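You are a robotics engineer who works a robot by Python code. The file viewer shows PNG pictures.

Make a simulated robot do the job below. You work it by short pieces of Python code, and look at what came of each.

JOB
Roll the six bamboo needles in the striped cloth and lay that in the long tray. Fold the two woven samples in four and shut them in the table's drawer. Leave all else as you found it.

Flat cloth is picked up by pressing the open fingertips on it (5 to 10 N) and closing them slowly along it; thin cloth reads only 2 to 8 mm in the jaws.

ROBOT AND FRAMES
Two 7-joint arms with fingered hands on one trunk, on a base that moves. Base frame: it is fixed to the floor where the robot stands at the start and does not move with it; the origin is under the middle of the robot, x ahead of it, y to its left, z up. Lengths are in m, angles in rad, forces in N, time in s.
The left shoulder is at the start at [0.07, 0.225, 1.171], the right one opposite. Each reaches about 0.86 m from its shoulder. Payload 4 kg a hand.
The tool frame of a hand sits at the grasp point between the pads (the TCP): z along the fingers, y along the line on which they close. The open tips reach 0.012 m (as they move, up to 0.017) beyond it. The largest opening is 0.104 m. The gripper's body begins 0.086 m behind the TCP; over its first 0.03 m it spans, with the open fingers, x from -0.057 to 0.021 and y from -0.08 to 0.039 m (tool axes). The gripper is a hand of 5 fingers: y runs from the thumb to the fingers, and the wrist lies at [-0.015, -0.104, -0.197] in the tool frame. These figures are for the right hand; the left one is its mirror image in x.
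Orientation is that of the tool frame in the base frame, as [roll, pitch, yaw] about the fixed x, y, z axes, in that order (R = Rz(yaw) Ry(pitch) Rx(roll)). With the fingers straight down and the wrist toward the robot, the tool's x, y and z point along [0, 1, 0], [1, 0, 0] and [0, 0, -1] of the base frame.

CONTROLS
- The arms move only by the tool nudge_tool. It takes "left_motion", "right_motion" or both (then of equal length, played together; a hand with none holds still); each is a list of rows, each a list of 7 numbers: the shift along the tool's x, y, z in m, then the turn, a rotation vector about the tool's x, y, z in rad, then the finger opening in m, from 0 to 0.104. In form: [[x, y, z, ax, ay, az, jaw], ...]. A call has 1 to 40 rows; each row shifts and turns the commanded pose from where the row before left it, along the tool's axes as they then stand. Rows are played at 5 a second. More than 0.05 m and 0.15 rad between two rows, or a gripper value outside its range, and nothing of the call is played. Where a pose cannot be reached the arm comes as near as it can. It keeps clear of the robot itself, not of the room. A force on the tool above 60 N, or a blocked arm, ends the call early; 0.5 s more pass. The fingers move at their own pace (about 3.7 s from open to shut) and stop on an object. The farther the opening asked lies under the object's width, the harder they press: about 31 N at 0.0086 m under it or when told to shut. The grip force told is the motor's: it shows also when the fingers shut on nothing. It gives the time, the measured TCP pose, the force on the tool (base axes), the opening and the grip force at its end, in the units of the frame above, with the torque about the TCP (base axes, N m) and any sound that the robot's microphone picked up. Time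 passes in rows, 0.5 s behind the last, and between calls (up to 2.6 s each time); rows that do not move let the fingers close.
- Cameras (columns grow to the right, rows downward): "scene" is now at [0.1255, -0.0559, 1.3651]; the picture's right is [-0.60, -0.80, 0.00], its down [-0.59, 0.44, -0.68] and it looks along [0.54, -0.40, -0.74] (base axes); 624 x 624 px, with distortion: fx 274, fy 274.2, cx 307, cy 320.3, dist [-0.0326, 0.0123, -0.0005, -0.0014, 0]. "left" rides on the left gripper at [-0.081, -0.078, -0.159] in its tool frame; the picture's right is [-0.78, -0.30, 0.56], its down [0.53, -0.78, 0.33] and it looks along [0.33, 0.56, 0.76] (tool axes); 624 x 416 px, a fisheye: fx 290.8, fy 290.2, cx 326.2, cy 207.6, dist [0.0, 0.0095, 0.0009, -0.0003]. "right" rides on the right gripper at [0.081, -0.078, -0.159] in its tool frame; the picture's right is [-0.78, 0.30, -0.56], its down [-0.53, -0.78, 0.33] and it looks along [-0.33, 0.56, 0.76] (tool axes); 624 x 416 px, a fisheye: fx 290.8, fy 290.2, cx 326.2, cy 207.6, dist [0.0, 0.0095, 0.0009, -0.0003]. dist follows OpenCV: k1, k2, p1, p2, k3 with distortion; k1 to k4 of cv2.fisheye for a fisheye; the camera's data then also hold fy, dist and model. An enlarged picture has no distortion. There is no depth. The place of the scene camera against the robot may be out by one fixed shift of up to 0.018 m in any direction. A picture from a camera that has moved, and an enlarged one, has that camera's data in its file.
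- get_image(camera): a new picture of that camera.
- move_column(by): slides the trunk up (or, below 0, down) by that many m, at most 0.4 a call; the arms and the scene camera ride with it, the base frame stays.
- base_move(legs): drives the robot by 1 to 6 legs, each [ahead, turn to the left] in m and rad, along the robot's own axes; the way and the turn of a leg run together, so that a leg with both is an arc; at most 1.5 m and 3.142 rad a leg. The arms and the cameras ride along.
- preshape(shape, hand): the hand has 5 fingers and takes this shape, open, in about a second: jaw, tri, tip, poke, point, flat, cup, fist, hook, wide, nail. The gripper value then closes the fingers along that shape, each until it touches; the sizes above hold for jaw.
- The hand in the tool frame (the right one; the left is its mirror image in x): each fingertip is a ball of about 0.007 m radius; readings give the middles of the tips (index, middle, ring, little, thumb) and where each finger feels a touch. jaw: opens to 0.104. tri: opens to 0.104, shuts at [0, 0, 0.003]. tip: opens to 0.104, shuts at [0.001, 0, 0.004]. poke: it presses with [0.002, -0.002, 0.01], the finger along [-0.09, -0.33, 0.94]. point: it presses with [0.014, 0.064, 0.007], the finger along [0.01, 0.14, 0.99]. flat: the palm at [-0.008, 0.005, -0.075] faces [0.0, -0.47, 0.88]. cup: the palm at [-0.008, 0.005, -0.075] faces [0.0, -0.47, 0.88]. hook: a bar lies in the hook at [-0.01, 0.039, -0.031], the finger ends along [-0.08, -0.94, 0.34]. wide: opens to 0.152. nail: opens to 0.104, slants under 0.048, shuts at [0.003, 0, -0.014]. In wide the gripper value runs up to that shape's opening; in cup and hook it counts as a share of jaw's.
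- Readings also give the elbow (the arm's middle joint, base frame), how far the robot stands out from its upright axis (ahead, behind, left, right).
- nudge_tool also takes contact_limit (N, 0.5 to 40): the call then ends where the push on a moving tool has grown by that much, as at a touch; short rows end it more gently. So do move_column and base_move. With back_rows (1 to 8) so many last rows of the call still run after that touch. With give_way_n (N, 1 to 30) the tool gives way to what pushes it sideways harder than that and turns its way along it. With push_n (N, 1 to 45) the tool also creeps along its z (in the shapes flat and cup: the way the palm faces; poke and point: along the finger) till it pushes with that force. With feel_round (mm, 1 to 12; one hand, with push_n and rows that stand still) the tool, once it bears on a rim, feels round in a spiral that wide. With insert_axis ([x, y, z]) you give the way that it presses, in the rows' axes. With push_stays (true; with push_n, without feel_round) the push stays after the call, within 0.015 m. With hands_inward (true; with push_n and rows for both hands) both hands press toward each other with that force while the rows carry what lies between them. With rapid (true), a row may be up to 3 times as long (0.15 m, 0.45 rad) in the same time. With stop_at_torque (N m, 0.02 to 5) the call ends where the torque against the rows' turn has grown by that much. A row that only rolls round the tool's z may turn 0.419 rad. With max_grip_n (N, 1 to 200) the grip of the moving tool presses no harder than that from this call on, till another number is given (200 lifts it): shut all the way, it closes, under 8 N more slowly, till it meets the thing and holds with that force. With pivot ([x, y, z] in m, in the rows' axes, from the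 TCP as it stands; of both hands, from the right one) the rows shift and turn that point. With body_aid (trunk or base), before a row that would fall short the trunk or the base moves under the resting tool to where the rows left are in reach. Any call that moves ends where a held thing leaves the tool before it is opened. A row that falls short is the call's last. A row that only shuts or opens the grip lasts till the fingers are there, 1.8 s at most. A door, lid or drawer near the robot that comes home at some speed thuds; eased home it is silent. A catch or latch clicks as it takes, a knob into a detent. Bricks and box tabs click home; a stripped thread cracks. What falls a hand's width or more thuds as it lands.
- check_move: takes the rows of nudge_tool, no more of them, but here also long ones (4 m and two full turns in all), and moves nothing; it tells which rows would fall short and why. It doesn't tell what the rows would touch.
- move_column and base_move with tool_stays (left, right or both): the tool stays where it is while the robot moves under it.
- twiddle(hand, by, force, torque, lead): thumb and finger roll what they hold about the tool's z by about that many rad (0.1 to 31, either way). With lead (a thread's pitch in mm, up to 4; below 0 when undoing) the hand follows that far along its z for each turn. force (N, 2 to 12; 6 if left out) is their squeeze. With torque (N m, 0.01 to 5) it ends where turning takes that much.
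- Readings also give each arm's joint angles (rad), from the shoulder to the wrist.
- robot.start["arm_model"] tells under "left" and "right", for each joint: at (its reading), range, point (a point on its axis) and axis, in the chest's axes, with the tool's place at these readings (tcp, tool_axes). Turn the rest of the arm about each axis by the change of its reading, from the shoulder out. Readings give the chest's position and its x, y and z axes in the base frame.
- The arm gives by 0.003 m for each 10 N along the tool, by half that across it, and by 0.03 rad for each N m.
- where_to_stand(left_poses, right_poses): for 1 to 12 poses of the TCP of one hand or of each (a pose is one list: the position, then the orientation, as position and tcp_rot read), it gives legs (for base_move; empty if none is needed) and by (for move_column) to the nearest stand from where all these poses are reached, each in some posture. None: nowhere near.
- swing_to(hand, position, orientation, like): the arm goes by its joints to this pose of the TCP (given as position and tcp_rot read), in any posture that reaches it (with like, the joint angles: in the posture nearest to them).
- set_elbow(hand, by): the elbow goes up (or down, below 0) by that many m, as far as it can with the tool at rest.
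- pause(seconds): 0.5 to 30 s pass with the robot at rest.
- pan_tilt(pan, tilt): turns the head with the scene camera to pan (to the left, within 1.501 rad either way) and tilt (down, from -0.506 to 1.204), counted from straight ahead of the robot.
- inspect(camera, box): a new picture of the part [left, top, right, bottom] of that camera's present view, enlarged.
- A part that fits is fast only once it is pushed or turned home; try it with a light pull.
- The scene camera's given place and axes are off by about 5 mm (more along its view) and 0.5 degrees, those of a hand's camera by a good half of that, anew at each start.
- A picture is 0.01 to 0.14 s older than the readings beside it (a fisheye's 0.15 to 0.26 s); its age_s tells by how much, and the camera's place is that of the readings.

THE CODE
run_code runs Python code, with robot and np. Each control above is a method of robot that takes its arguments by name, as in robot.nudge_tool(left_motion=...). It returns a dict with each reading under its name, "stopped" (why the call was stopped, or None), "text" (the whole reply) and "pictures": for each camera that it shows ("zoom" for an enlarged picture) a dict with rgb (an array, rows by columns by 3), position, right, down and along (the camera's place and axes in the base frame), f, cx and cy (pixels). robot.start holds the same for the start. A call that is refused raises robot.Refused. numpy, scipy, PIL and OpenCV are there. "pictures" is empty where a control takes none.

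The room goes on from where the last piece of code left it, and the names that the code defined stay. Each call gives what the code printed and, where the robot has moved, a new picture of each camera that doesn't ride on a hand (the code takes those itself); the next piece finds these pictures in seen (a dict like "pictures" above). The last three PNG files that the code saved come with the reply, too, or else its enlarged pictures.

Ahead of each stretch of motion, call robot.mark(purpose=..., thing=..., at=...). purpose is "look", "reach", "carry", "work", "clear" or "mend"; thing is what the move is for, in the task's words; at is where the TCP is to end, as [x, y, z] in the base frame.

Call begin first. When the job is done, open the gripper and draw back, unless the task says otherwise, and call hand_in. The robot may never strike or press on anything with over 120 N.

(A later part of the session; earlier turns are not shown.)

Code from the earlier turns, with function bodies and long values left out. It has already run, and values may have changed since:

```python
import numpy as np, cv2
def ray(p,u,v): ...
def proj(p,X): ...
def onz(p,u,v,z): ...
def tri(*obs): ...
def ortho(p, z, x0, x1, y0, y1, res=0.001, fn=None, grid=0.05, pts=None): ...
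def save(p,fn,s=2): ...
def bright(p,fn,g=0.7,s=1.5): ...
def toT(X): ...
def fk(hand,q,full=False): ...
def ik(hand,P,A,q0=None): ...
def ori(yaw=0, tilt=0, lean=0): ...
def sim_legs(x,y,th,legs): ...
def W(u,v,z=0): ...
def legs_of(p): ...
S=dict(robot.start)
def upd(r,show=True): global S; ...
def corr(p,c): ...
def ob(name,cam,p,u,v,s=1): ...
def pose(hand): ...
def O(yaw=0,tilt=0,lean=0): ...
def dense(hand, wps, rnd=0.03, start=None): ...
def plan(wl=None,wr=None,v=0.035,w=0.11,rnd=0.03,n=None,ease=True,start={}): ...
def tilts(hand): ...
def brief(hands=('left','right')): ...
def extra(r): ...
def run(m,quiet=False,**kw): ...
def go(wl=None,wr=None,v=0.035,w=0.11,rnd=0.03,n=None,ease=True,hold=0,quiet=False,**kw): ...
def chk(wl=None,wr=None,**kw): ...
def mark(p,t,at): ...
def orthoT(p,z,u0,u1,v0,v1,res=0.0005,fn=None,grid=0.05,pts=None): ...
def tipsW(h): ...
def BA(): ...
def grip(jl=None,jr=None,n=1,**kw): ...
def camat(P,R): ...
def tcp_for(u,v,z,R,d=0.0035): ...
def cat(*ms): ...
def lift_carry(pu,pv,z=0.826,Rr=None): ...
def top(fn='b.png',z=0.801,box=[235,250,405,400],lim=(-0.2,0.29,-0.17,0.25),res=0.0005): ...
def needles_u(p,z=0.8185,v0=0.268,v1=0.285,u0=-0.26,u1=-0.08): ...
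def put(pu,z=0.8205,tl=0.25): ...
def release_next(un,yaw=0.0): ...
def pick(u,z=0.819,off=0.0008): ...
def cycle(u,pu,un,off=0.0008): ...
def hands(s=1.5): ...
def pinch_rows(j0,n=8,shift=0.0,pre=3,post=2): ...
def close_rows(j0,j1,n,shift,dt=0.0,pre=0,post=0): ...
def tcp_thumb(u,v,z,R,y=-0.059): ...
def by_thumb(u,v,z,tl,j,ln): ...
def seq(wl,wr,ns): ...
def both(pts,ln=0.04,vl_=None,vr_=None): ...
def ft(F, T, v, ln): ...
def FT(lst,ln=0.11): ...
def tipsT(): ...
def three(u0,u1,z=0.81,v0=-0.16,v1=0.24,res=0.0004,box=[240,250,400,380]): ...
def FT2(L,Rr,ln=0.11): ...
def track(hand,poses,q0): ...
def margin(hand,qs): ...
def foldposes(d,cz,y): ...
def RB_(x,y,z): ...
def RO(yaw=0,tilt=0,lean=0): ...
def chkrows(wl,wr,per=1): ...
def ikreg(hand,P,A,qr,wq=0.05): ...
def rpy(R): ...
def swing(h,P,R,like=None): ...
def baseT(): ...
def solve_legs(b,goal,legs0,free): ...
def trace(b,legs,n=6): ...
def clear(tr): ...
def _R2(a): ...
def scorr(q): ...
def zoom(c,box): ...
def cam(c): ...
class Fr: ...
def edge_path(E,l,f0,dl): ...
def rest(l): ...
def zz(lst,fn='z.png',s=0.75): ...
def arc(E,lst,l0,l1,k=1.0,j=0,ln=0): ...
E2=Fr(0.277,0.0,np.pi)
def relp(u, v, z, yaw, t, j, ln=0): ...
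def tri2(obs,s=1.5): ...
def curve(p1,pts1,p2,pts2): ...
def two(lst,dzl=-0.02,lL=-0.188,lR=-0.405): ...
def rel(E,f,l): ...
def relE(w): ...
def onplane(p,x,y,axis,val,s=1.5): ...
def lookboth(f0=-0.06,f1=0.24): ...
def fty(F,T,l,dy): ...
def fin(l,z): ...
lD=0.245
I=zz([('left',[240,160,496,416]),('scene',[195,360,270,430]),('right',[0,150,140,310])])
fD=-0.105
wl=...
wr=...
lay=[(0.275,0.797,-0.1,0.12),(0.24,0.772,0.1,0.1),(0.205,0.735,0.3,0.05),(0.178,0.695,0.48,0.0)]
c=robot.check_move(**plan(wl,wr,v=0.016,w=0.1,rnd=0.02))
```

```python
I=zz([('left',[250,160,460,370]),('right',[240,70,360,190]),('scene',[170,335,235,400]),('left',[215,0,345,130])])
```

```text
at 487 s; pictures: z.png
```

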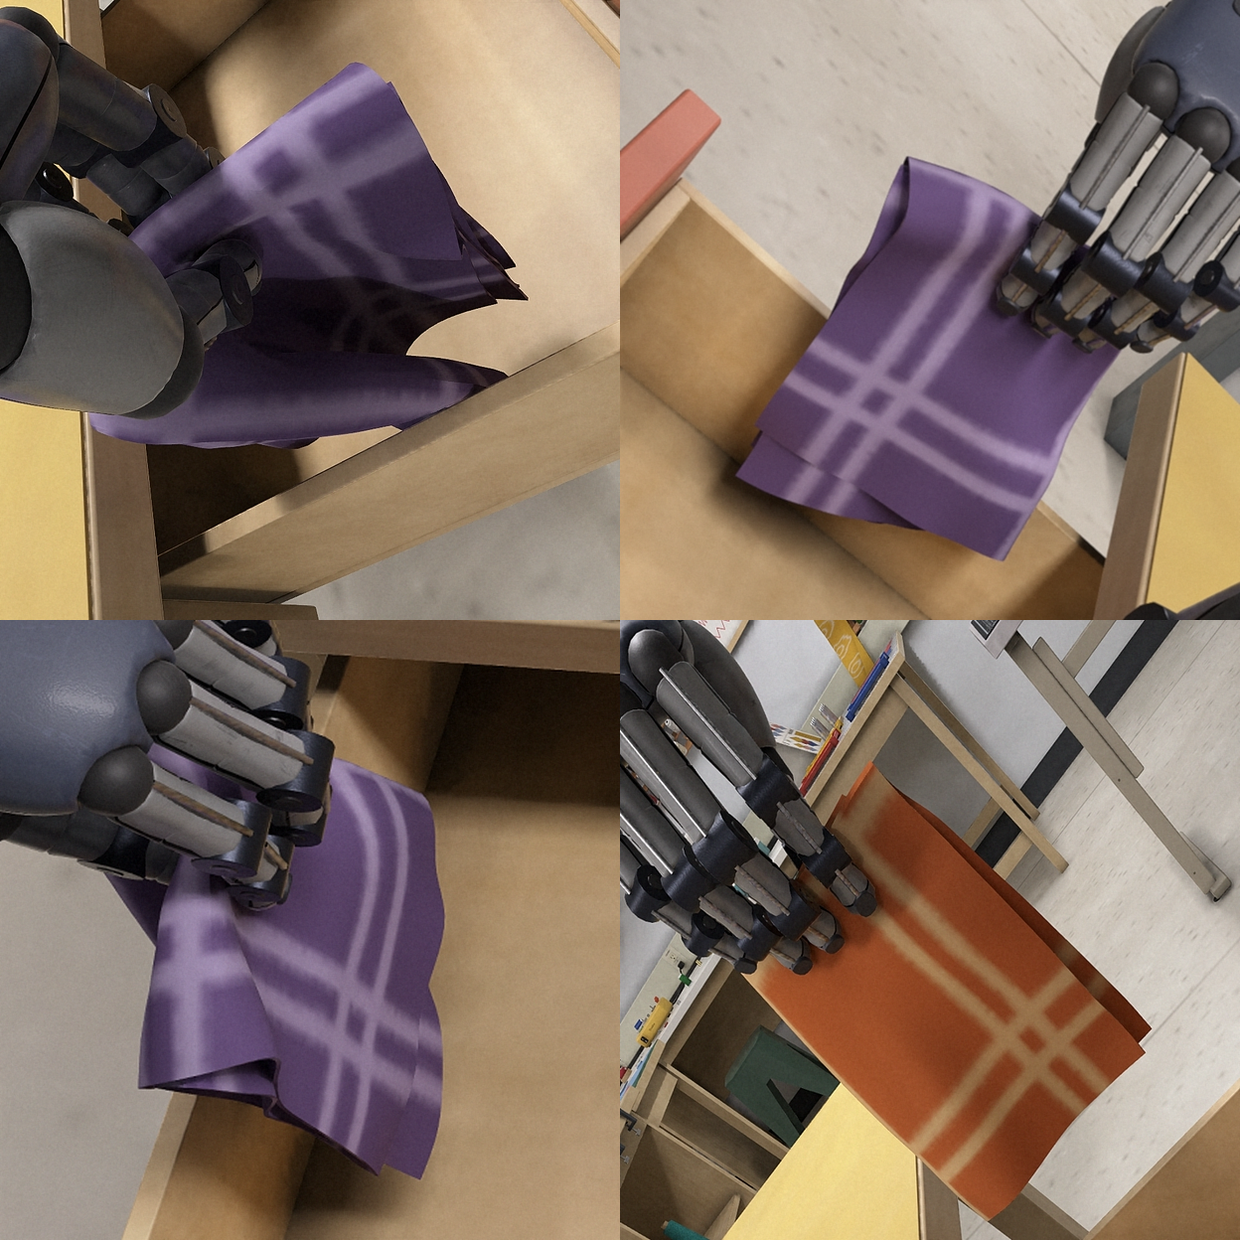

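```python
lay=[(-0.100,0.292,0.808,-0.15,0.12),(-0.102,0.262,0.792,-0.02,0.12),(-0.106,0.228,0.765,0.15,0.10),(-0.112,0.196,0.728,0.35,0.05),(-0.116,0.170,0.693,0.50,0.0)]
wl=[E2.pose(f,l,z,t,0,ln,-np.pi/2) for f,l,z,t,ln in lay]
c=robot.check_move(**plan(wl,None,v=0.011,w=0.07,rnd=0.012)); print(c['text'][:200])
mark('carry','purple woven sample',wl[-1][0])
if c['text'].startswith('every'):
    r=go(wl,None,v=0.011,w=0.07,rnd=0.012)
    I=zz([('left',[230,130,516,416]),('scene',[185,340,295,440]),('right',[170,100,360,290])])
    E2.tips(['left'])
```

```text
every row is in reach
left fingertips at the last pose, as now bent (base frame): [[1.095, -0.591, 0.683], [1.079, -0.59, 0.684], [1.062, -0.589, 0.689], [1.049, -0.58, 0.699], [1.09, -0.6, 0.694]]
  | left joints allow a turn about the tool's z of: [2.443, -3.142]
left T [ 0.3938 -0.1697  0.6929] yaw,tilt,lean [1.566 0.505 0.003] w 0.0084 grip 22.1 F [0.6, -0.3, 0.9]
left [[-0.1212, 0.1601, 0.683], [-0.1055, 0.1614, 0.6835], [-0.0886, 0.1626, 0.6897], [-0.1173, 0.17, 0.6935]]
at 496 s; pictures: scene, z.png
```

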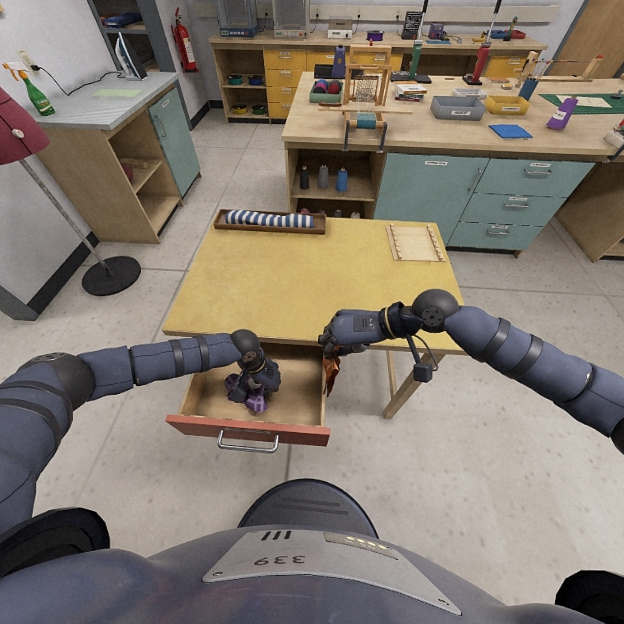

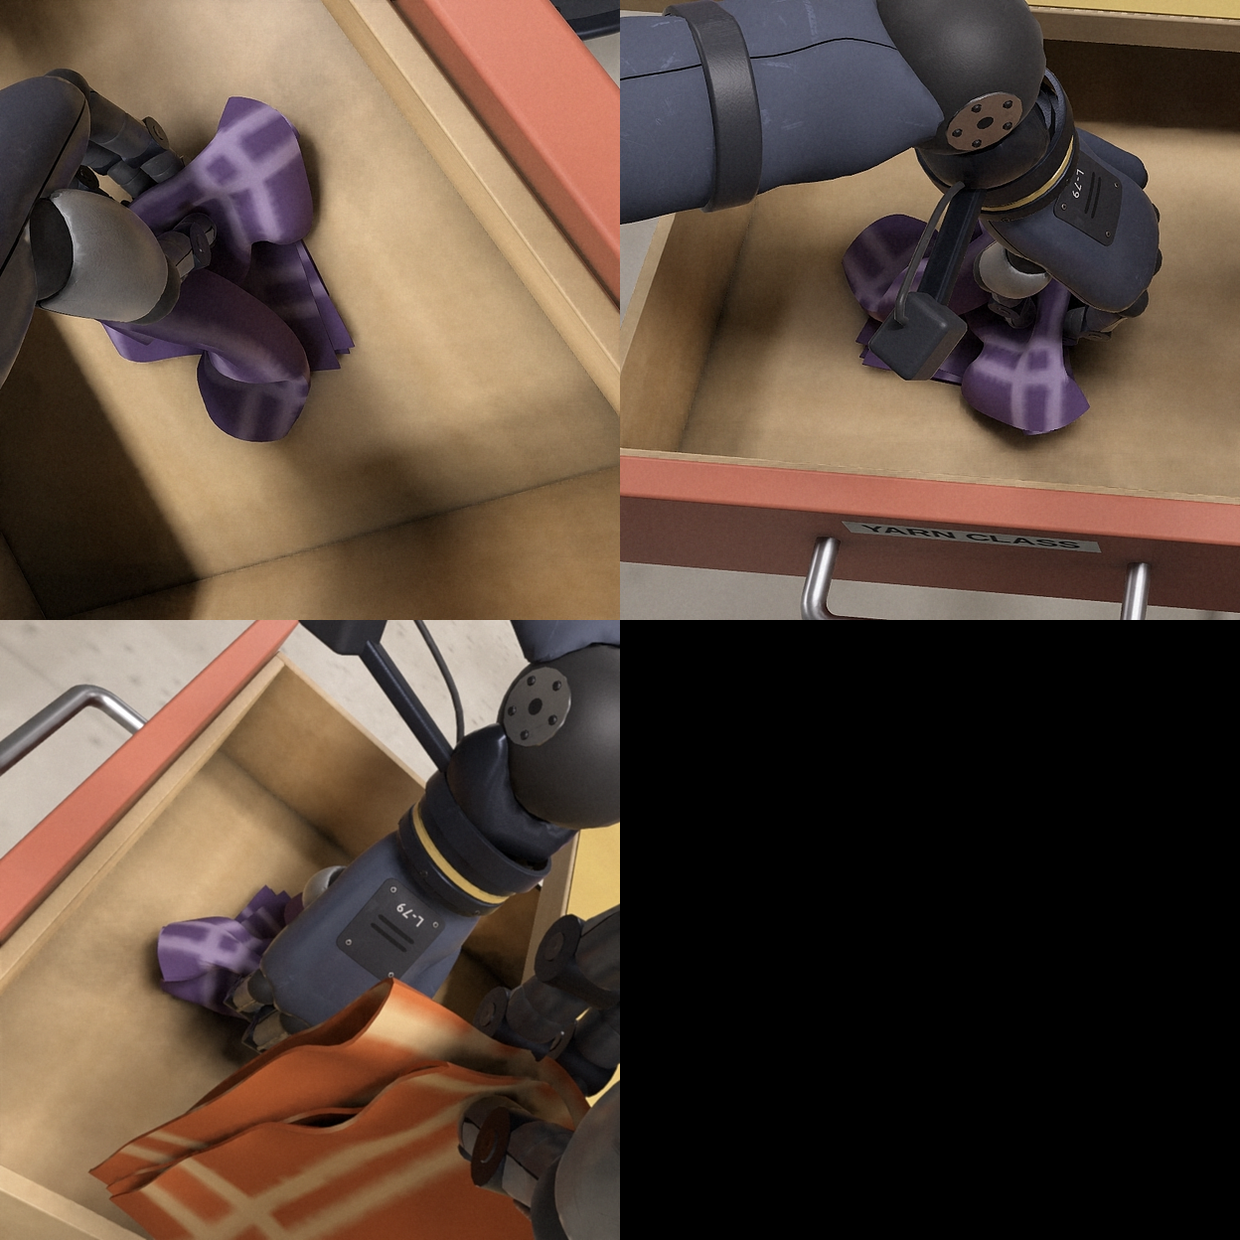

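```python
fD=-0.100
wl=[E2.pose(-0.11,0.165,0.76,0.2,0,0.0,-np.pi/2),E2.pose(-0.105,0.12,0.835,-0.35,0,0.05,-np.pi/2),E2.pose(fD,0.035,0.832,-0.8,0,0.08,-np.pi/2)]
wr=[E2.pose(fD,-0.08,0.915,-0.35,0,-0.08,np.pi/2),E2.pose(fD,-0.14,0.915,-0.55,0,-0.05,np.pi/2),E2.pose(fD,-0.17,0.915,-0.7,0,-0.05,np.pi/2)]
lay=[(0.058,0.797,-0.8,0.08),(0.092,0.765,-0.72,0.06),(0.127,0.725,-0.6,0.03),(0.147,0.690,-0.5,0.0)]
chkrows(wl+[E2.pose(fD,l,z,t,0,ln,-np.pi/2) for l,z,t,ln in lay],wr+[wr[-1]]*4)
c=robot.check_move(**plan(wl,wr,v=0.016,w=0.1,rnd=0.02)); print(c['text'][:300])
mark('mend','purple woven sample',wl[-1][0])
if c['text'].startswith('every'):
    r=go(wl,wr,v=0.016,w=0.1,rnd=0.02)
    I=zz([('left',[230,150,490,410]),('scene',[250,330,350,430]),('right',[200,20,380,200])])
    print(S['left_joint angles'],S['left_elbow'])
```

```text
every row is in reach
every row is in reach
left fingertips at the last pose, as now bent (base frame): [[1.102, -0.454, 0.839], [1.087, -0.452, 0.839], [1.069, -0.456, 0.839], [1.054, -0.461, 0.849], [1.097, -0.466, 0.833]]
right fingertips at the last pose, as now bent (base frame): [[1.141, -0.276, 0.918], [1.121, -0.
  | left joints allow a turn about the tool's z of: [1.92, -1.745]
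  | right joints allow a turn about the tool's z of: [1.047, -1.92]
left T [ 0.3759 -0.0352  0.8321] yaw,tilt,lean [ 1.577 -0.8    0.079] w 0.0084 grip 22.4 F [-1.1, 0.7, 0.7]
right T [0.3772 0.1706 0.9143] yaw,tilt,lean [-1.572 -0.701 -0.045] w 0.0032 grip 22.2 F [-0.6, -0.4, -0.6]
[0.405, 0.627, -0.867, 1.389, 2.361, -0.976, -1.92] [1.272, -0.864, 0.999]
at 505 s; pictures: scene, z.png
```

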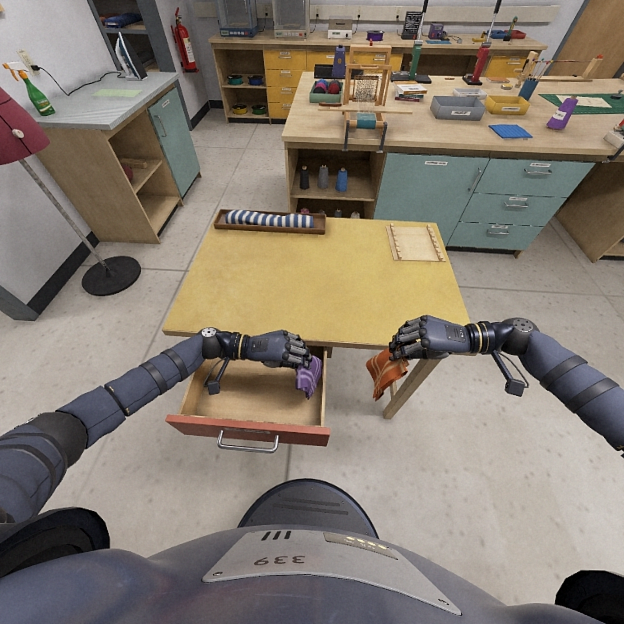

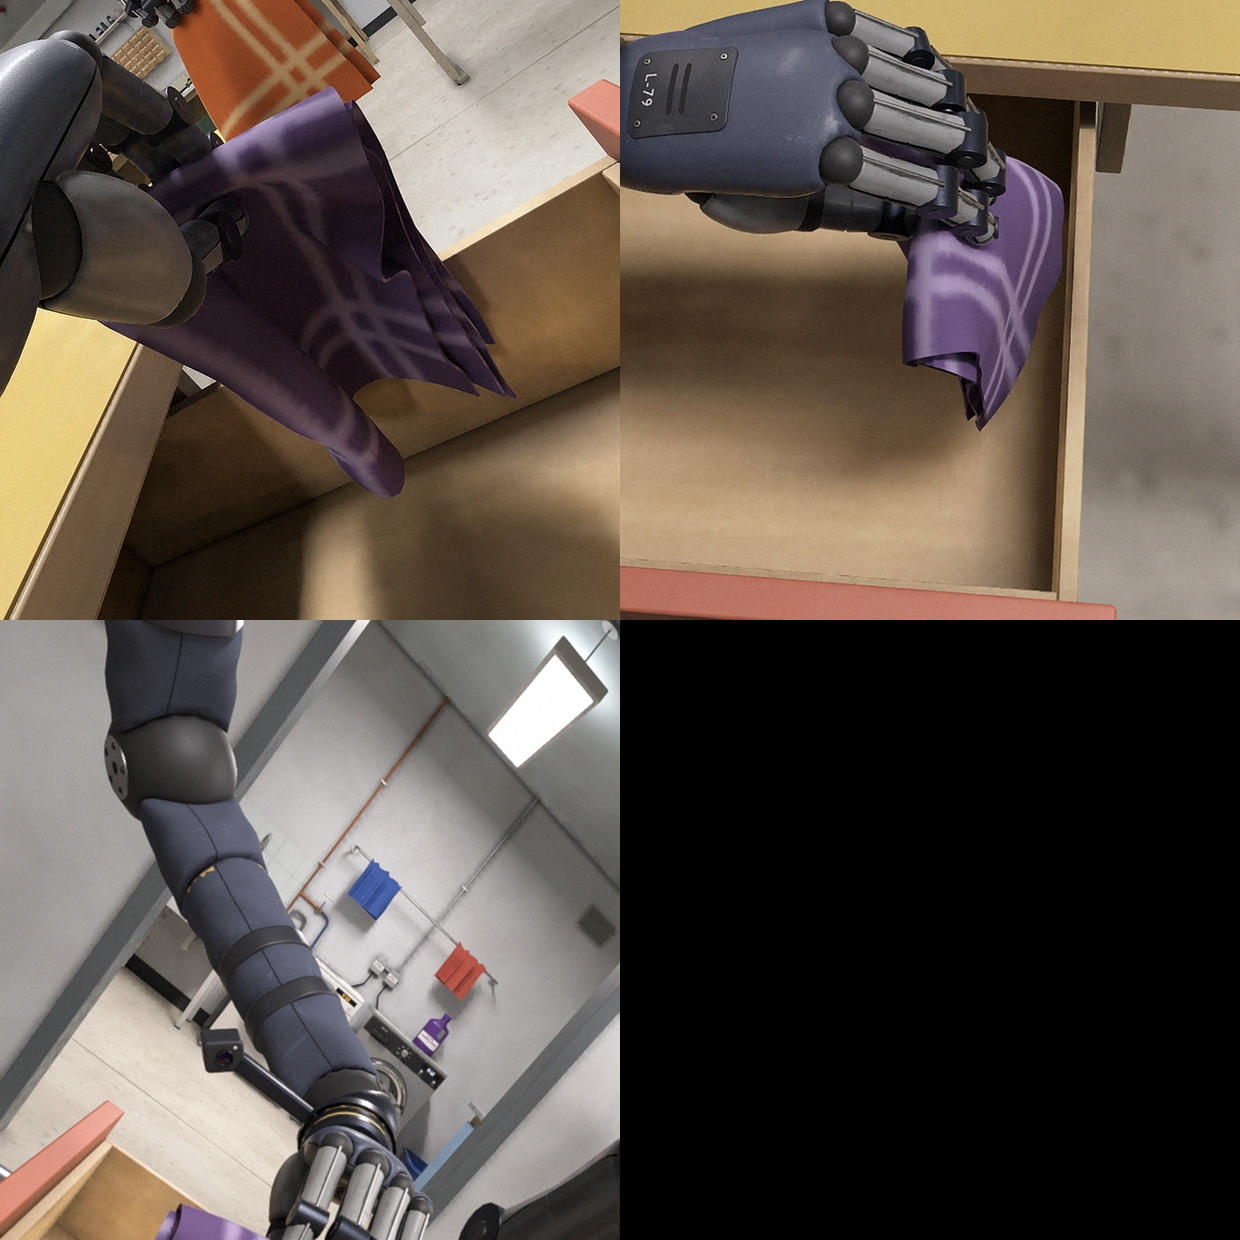

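```python
r=grip(0.0,None,n=3,max_grip_n=5)
E2.tips(['left'])
I=zz([('left',[230,150,490,410]),('right',[200,130,380,310])])
```

```text
| left_mean force: [-1.08, 0.71, 0.75]
  | right_mean force: [-0.61, -0.46, -0.75]
  | left joints allow a turn about the tool's z of: [1.92, -1.745]
left T [ 0.3758 -0.0353  0.8323] yaw,tilt,lean [ 1.579 -0.8    0.079] w 0.0053 grip 6.1 F [-1.1, 0.9, 0.6]
left [[-0.1033, 0.0245, 0.8364], [-0.0883, 0.0243, 0.8387], [-0.0713, 0.0313, 0.8387], [-0.1002, 0.0378, 0.8285]]
at 510 s; pictures: scene, z.png
```

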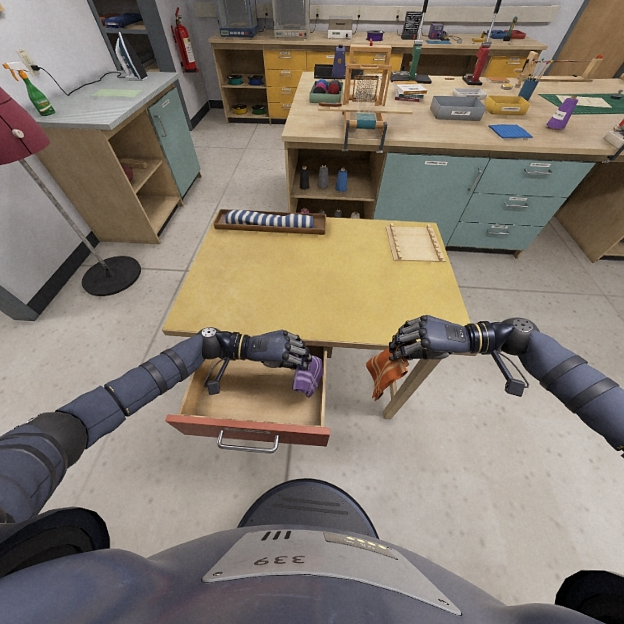

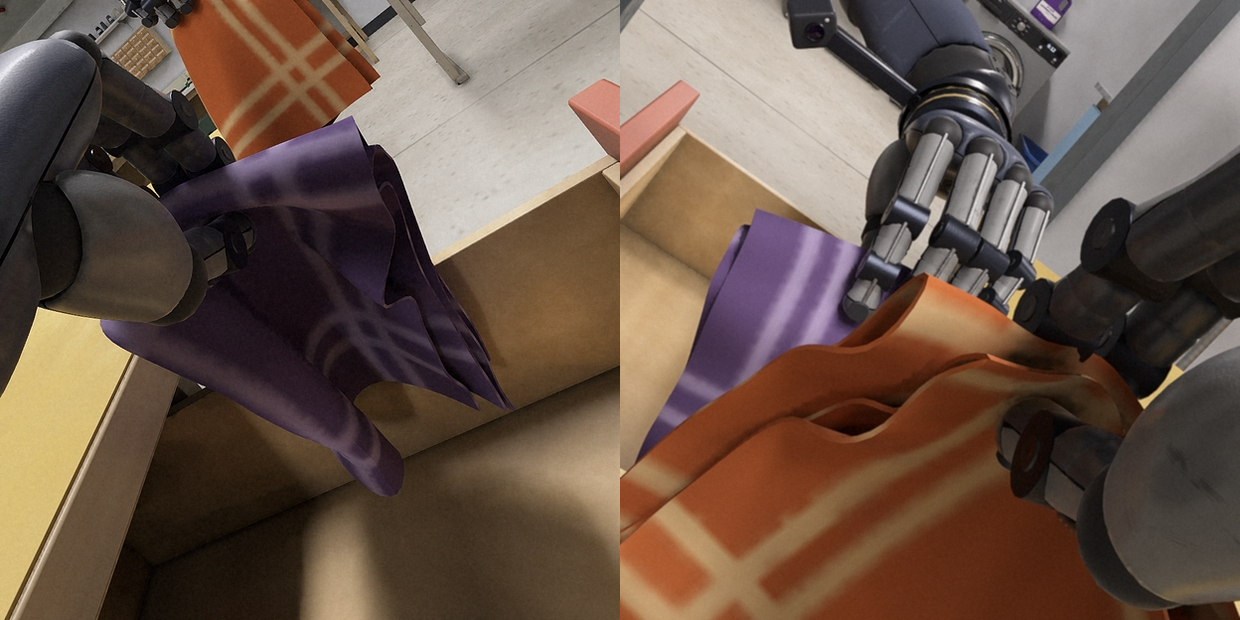

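```python
p=I[0]; s=620/624
for n,x,y,zs in (('tube end',393,495,(0.68,0.69,0.70)),('L1 corner',478,408,(0.705,0.715)),('L3 corner',513,408,(0.705,0.715)),('hem apex',375,381,(0.70,0.71)),('spine left',103,325,(0.82,0.83,0.84)),('spine right',352,117,(0.84,0.85))):
    print(n,[E2.to(onz(p,x/s,y/s,z)).round(3).tolist() for z in zs])
```

```text
tube end [[-0.058, 0.018, 0.68], [-0.064, 0.027, 0.69], [-0.07, 0.036, 0.7]]
L1 corner [[-0.117, 0.019, 0.705], [-0.121, 0.029, 0.715]]
L3 corner [[-0.131, 0.025, 0.705], [-0.134, 0.035, 0.715]]
hem apex [[-0.068, -0.026, 0.7], [-0.074, -0.014, 0.71]]
spine left [[0.006, 0.006, 0.82], [-0.023, 0.035, 0.83], [-0.052, 0.065, 0.84]]
spine right [[-0.158, 0.038, 0.84], [-0.164, 0.074, 0.85]]
at 510 s; pictures: none, as the robot has not moved
```

```python
lay=[(-0.088,0.035,0.813,-0.8,0.05),(-0.108,0.050,0.796,-0.8,0.05),(-0.124,0.078,0.773,-0.75,0.03),(-0.120,0.118,0.738,-0.64,0.0)]
wl=[E2.pose(f,l,z,t,0,ln,-np.pi/2) for f,l,z,t,ln in lay]
c=robot.check_move(**plan(wl,None,v=0.009,w=0.07,rnd=0.01)); print(c['text'][:200])
mark('carry','purple woven sample',E2.P(-0.108,0.147,0.692))
if c['text'].startswith('every'):
    r=go(wl,None,v=0.009,w=0.07,rnd=0.01)
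    I=zz([('left',[230,130,490,390]),('scene',[240,340,340,440])])
    E2.tips(['left'])
```

```text
every row is in reach
left fingertips at the last pose, as now bent (base frame): [[1.109, -0.541, 0.74], [1.092, -0.538, 0.74], [1.075, -0.541, 0.741], [1.06, -0.545, 0.751], [1.102, -0.553, 0.733]]
  | left joints allow a turn about the tool's z of: [1.571, -1.745]
left T [ 0.3968 -0.1181  0.7376] yaw,tilt,lean [ 1.562 -0.643  0.001] w 0.0042 grip 4.9 F [0.8, 1.9, 0.1]
left [[-0.1254, 0.1081, 0.7399], [-0.1086, 0.1072, 0.7403], [-0.092, 0.1139, 0.7409], [-0.1208, 0.1209, 0.733]]
at 519 s; pictures: scene, z.png
```

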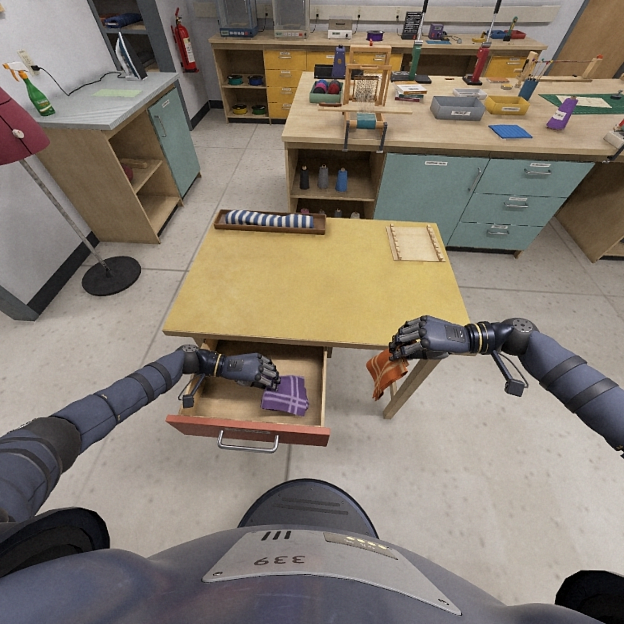

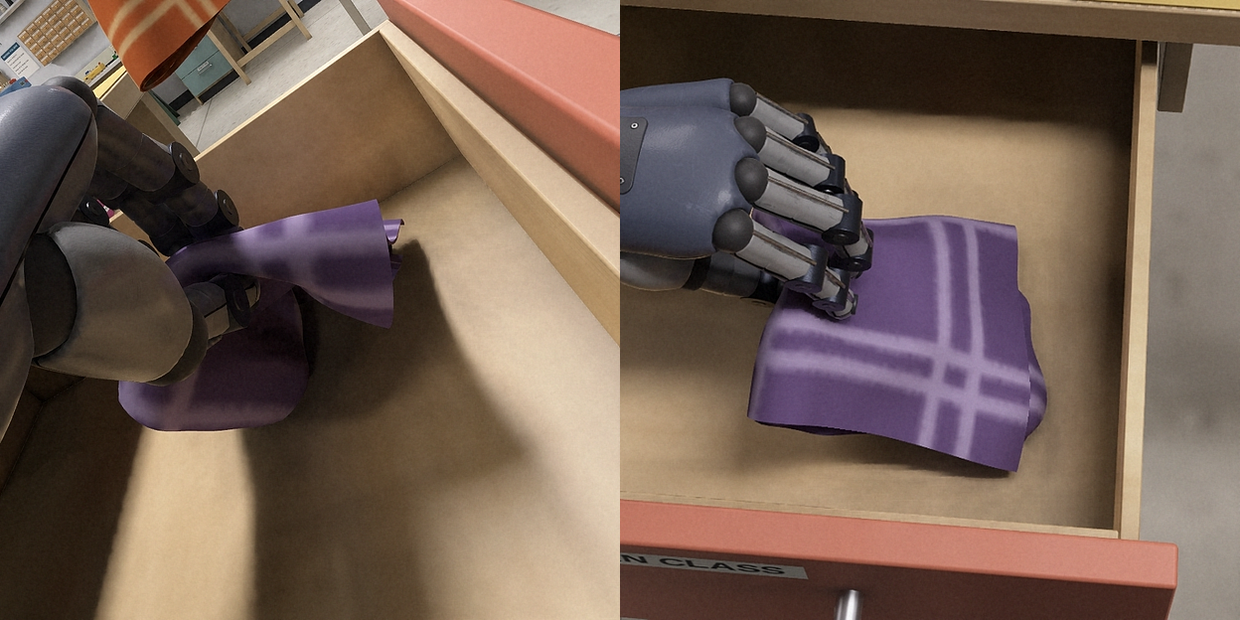

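```python
print(S.keys())
zz([('scene',[160,320,360,450]),('left',[0,0,624,416]),('right',[0,0,624,416])],'z.png')
```

```text
dict_keys(['stopped', 'text', 'clock', 'left_position', 'left_tcp_rot', 'left_ft_force', 'left_ft_torque', 'left_width', 'left_finger_force', 'left_shape', 'left_fingertips', 'left_joint angles', 'left_elbow', 'right_position', 'right_tcp_rot', 'right_ft_force', 'right_ft_torque', 'right_width', 'right_finger_force', 'right_shape', 'right_fingertips', 'right_joint angles', 'right_elbow', 'trunk travel left (down, up)', 'robot x, y, heading', 'stands out', 'chest position', 'chest axes', 'head pan, tilt', 'pictures', 'arm_model', 'left_mean force', 'right_mean force', "left joints allow a turn about the tool's z of", 'left_touch', 'stopped in row 6 (left hand)', 'stopped in row 3 (left hand)', 'stopped in row 4 (left hand)', "right joints allow a turn about the tool's z of", 'taken', 'stopped in row 1 (left hand)', 'stopped in row 4 (right hand)', 'right_touch', 'stopped in row 7 (left hand)', 'right hand out of reach, approached as far as the arm can', 'cut short'])
at 523 s; pictures: z.png
```

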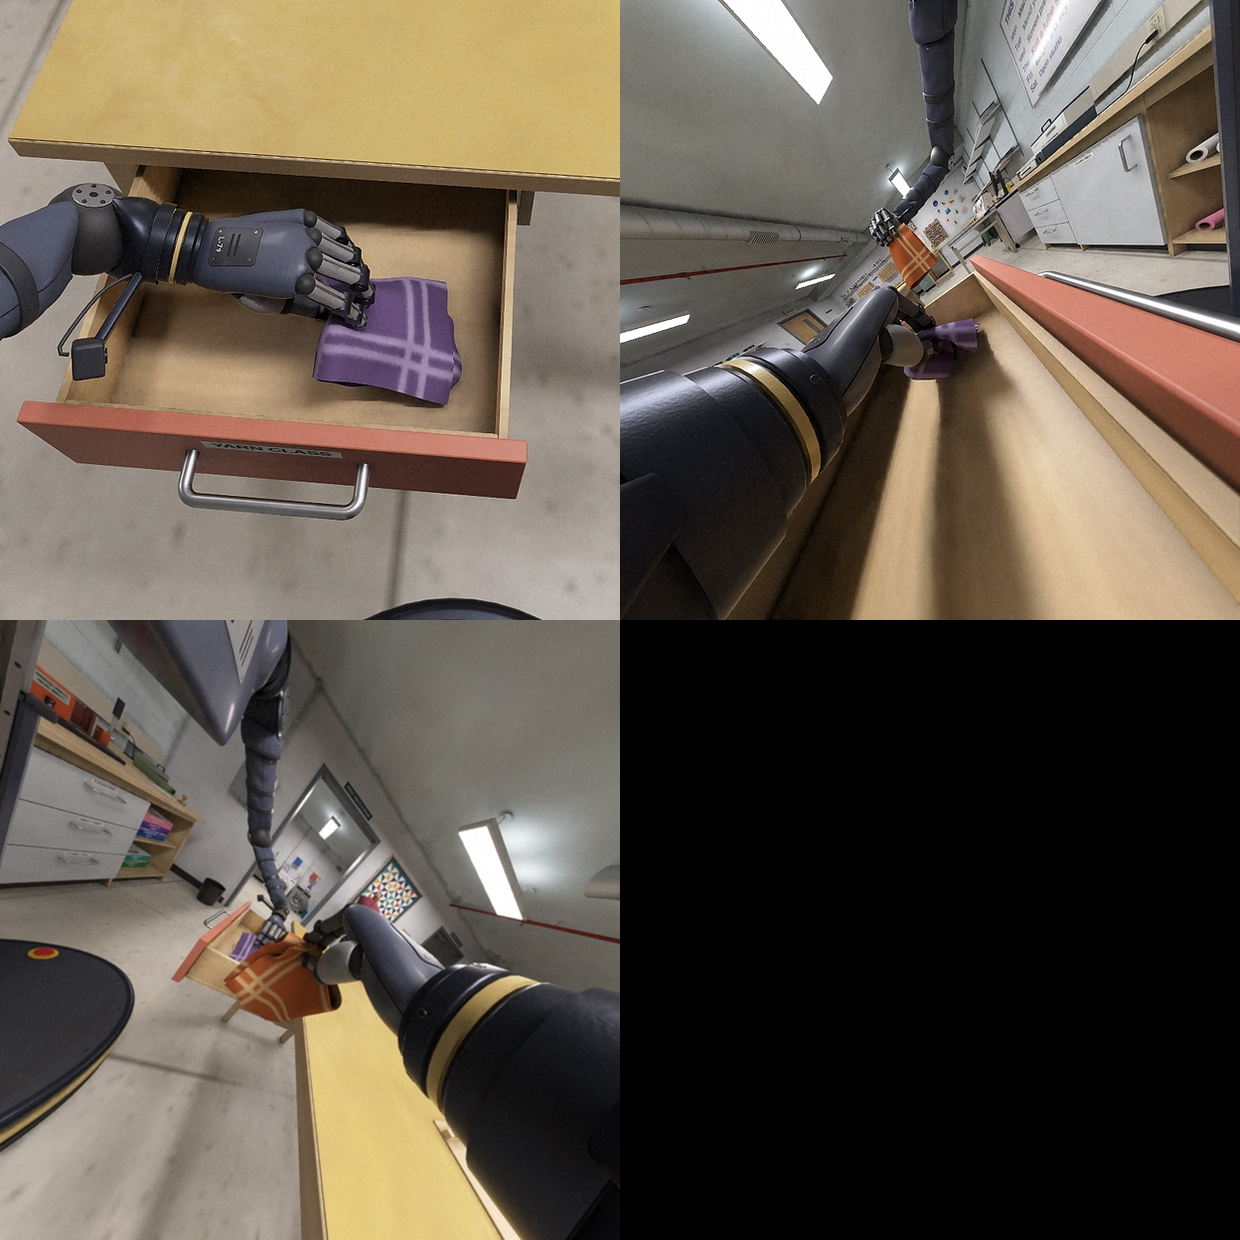

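```python
zz([('scene',[245,360,325,425]),('left',[275,205,375,275]),('right',[215,190,285,240]),('right',[215,190,355,290])],'z.png')
E2.tips(['left'])
print(S['left_width'],S['right_width'])
```

```text
left [[-0.1254, 0.1081, 0.7399], [-0.1086, 0.1072, 0.7403], [-0.092, 0.1139, 0.7409], [-0.1208, 0.1209, 0.733]]
0.0042 0.0032
at 527 s; pictures: z.png
```

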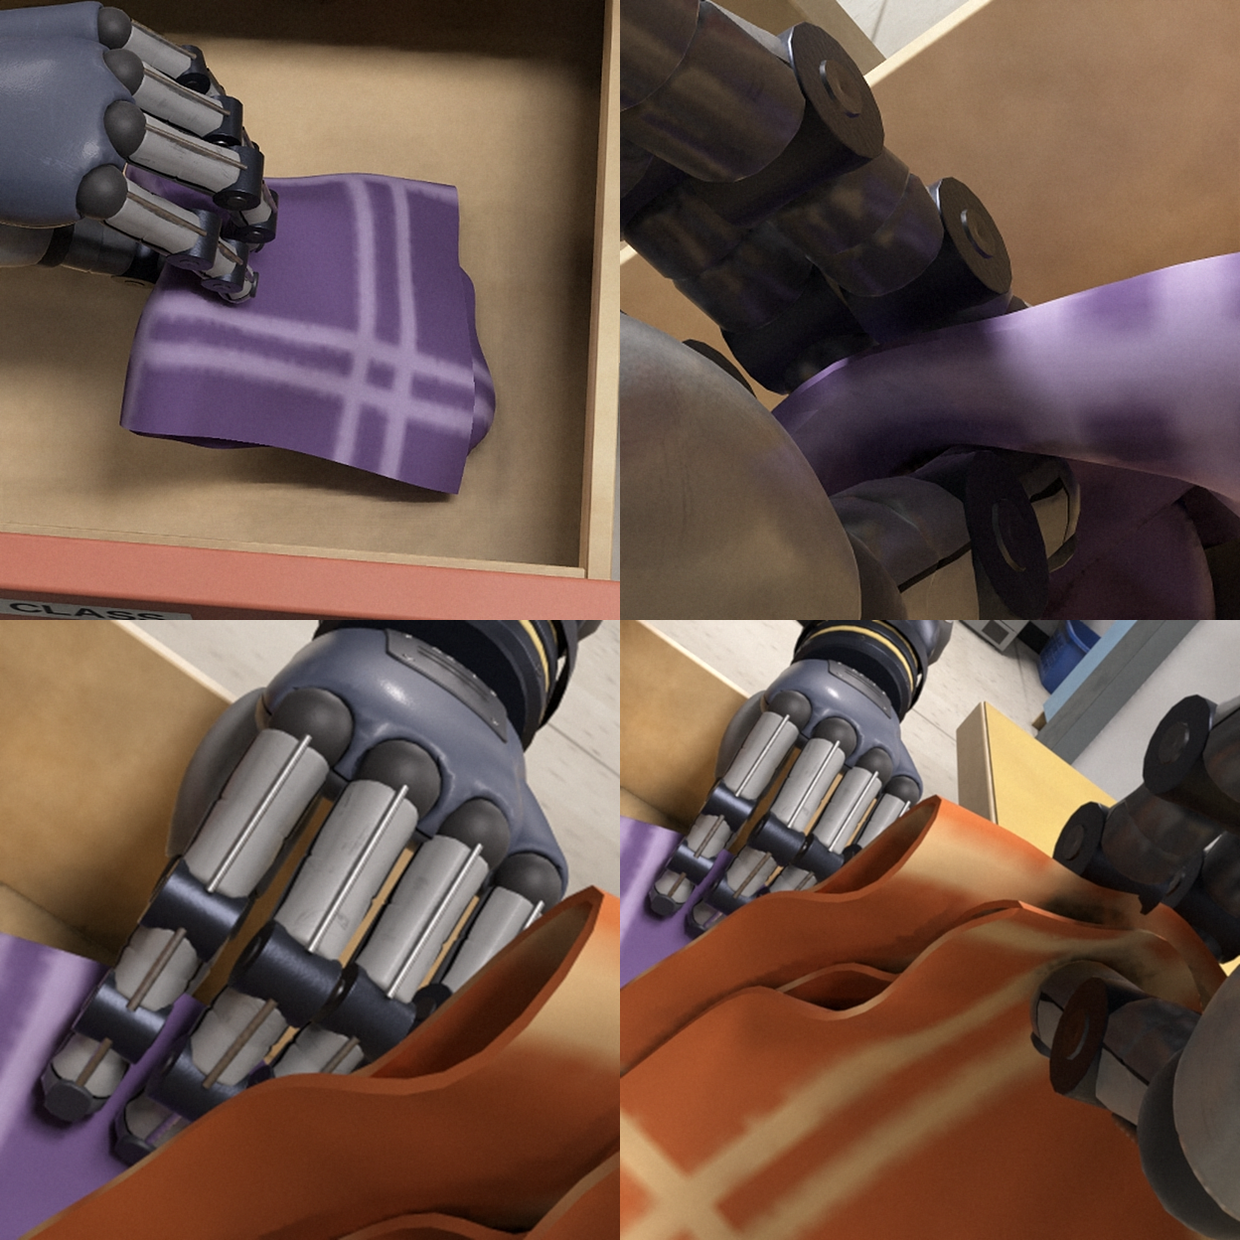

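```python
p=zoom('left',[275,235,375,295])
import cv2
im=p['rgb'].astype(np.float32)/255
im=(np.clip(im*1.6,0,1)**0.7*255).astype(np.uint8)
cv2.imwrite('a.png',cv2.resize(im[:,:,::-1],None,fx=1.8,fy=1.8))
p=cam('left'); save(p,'b.png',2)
```

```text
at 528 s; pictures: a.png, b.png
```

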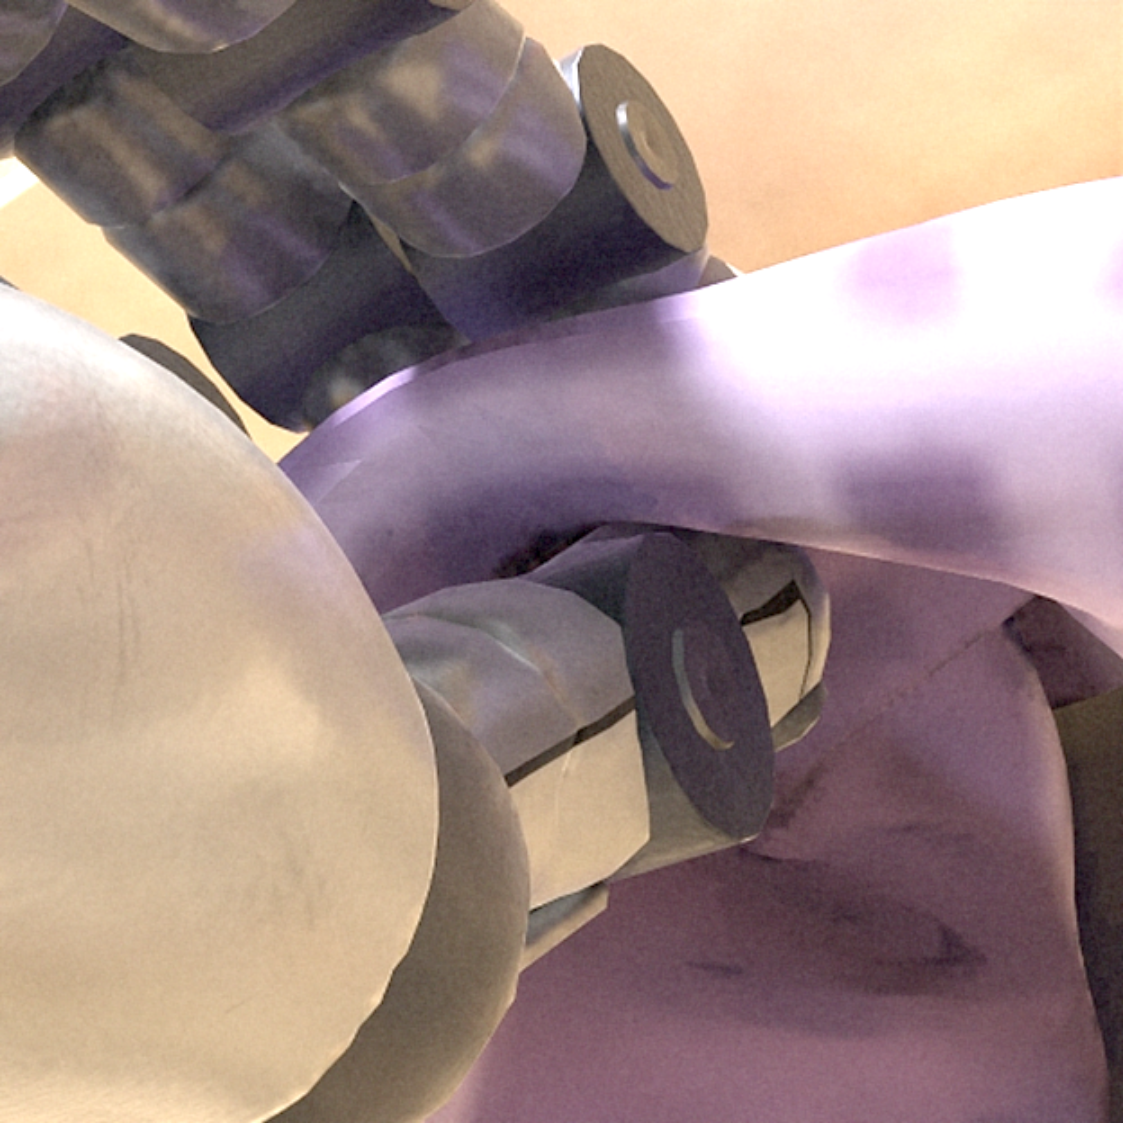

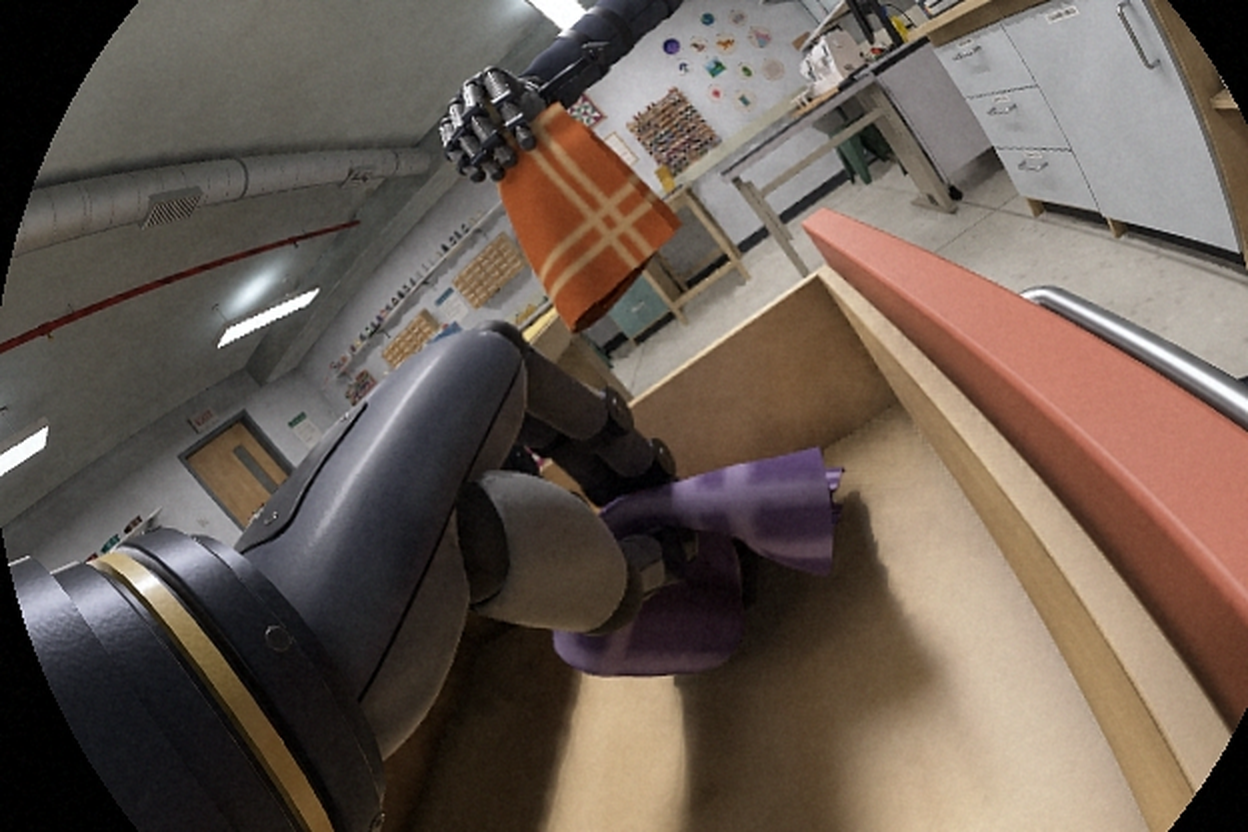

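```python
p=zoom('left',[260,250,390,350])
im=p['rgb'].astype(np.float32)/255
im=(np.clip(im*1.3,0,1)**0.8*255).astype(np.uint8)
cv2.imwrite('a.png',cv2.resize(im[:,:,::-1],None,fx=1.6,fy=1.6))
p2=cam('left')
for px in [(280,325),(290,335),(325,337),(355,333),(370,320),(370,290),(412,285),(410,226),(422,236)]:
    for z in (0.664,0.675):
        print(px,z,np.round(E2.to(onz(p2,px[0],px[1],z)),3),end='   ')
    print()
print(E2.to(p2['position']))
ps=cam('scene')
E2.ortho(zoom('scene',[245,360,325,425]),0.668,-0.22,0.0,-0.02,0.2,0.0003,'b.png')
```

```text
(280, 325) 0.664 [0.028 0.043 0.664]   (280, 325) 0.675 [0.012 0.059 0.675]   
(290, 335) 0.664 [0.004 0.069 0.664]   (290, 335) 0.675 [-0.01   0.083  0.675]   
(325, 337) 0.664 [-0.048  0.095  0.664]   (325, 337) 0.675 [-0.059  0.107  0.675]   
(355, 333) 0.664 [-0.083  0.106  0.664]   (355, 333) 0.675 [-0.091  0.118  0.675]   
(370, 320) 0.664 [-0.099  0.099  0.664]   (370, 320) 0.675 [-0.106  0.111  0.675]   
(370, 290) 0.664 [-0.1    0.06   0.664]   (370, 290) 0.675 [-0.107  0.074  0.675]   
(412, 285) 0.664 [-0.143  0.083  0.664]   (412, 285) 0.675 [-0.147  0.096  0.675]   
(410, 226) 0.664 [-0.157 -0.008  0.664]   (410, 226) 0.675 [-0.16   0.012  0.675]   
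(422, 236) 0.664 [-0.166  0.023  0.664]   (422, 236) 0.675 [-0.168  0.04   0.675]   
[-0.1992  0.2743  0.8225]
at 528 s; pictures: a.png, b.png
```

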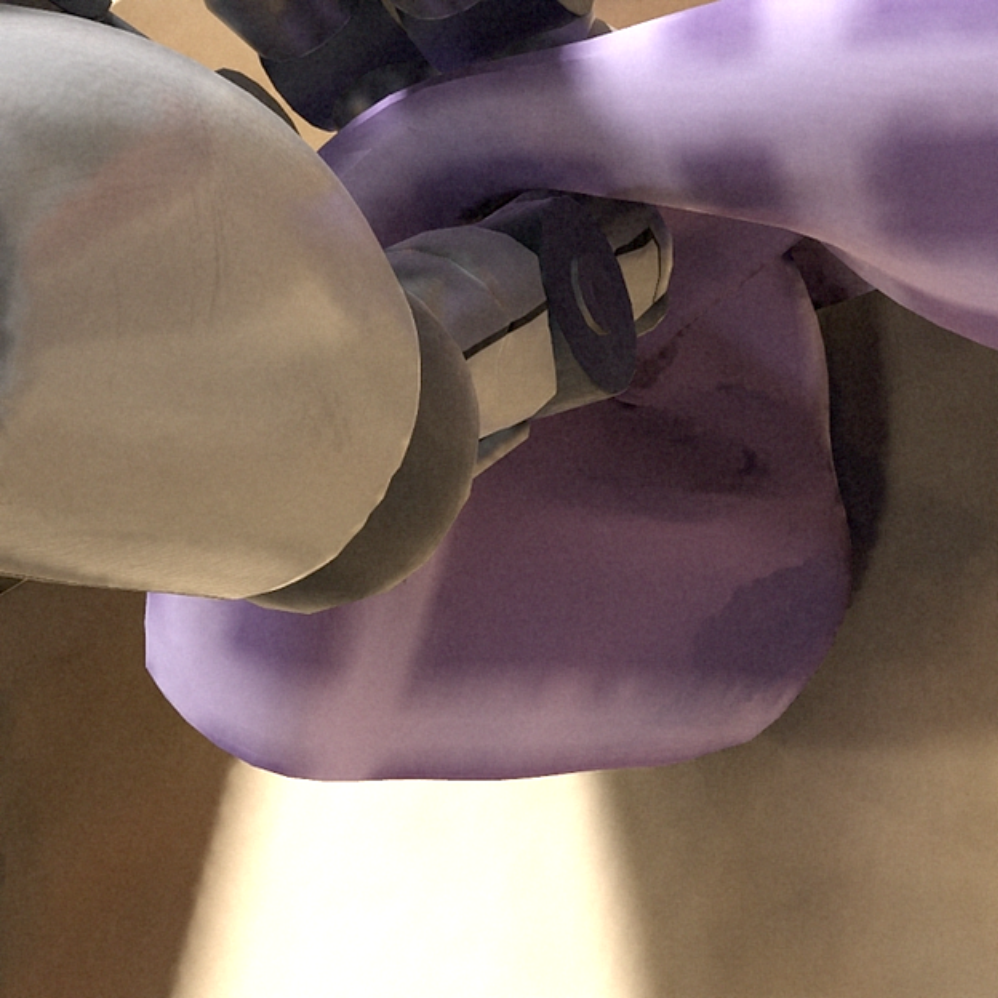

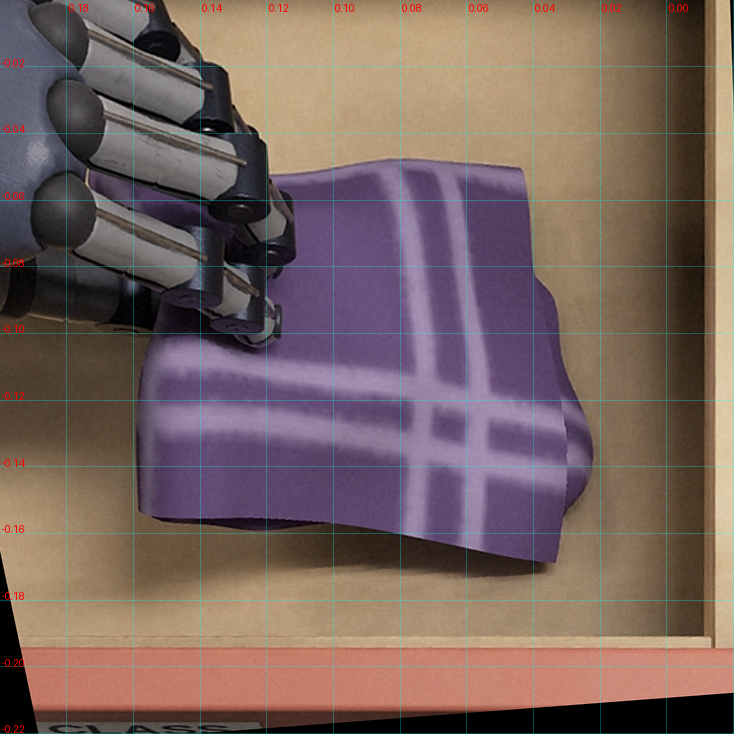

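```python
tgt=E2.pose(-0.114,0.158,0.728,-0.64,0,0,-np.pi/2)
m=plan([tgt],None,v=0.012)
print(robot.check_move(**m)['text'][:200])
mark('carry','purple woven sample',tgt[0])
run(m,contact_limit=8)
zz([('scene',[225,350,325,425]),('left',[250,205,430,350])],'z.png')
```

```text
every row is in reach
left fingertips at the last pose, as now bent (base frame): [[1.096, -0.579, 0.731], [1.08, -0.576, 0.731], [1.062, -0.58, 0.731], [1.047, -0.583, 0.741], [1.089, -0.592, 0.724]]
  | left joints allow a turn about the tool's z of: [1.396, -1.745]
left T [ 0.3914 -0.158   0.7287] yaw,tilt,lean [ 1.572 -0.646 -0.006] w 0.0042 grip 5.1 F [-0.1, 1.7, 0.7]
at 531 s; pictures: scene, z.png
```

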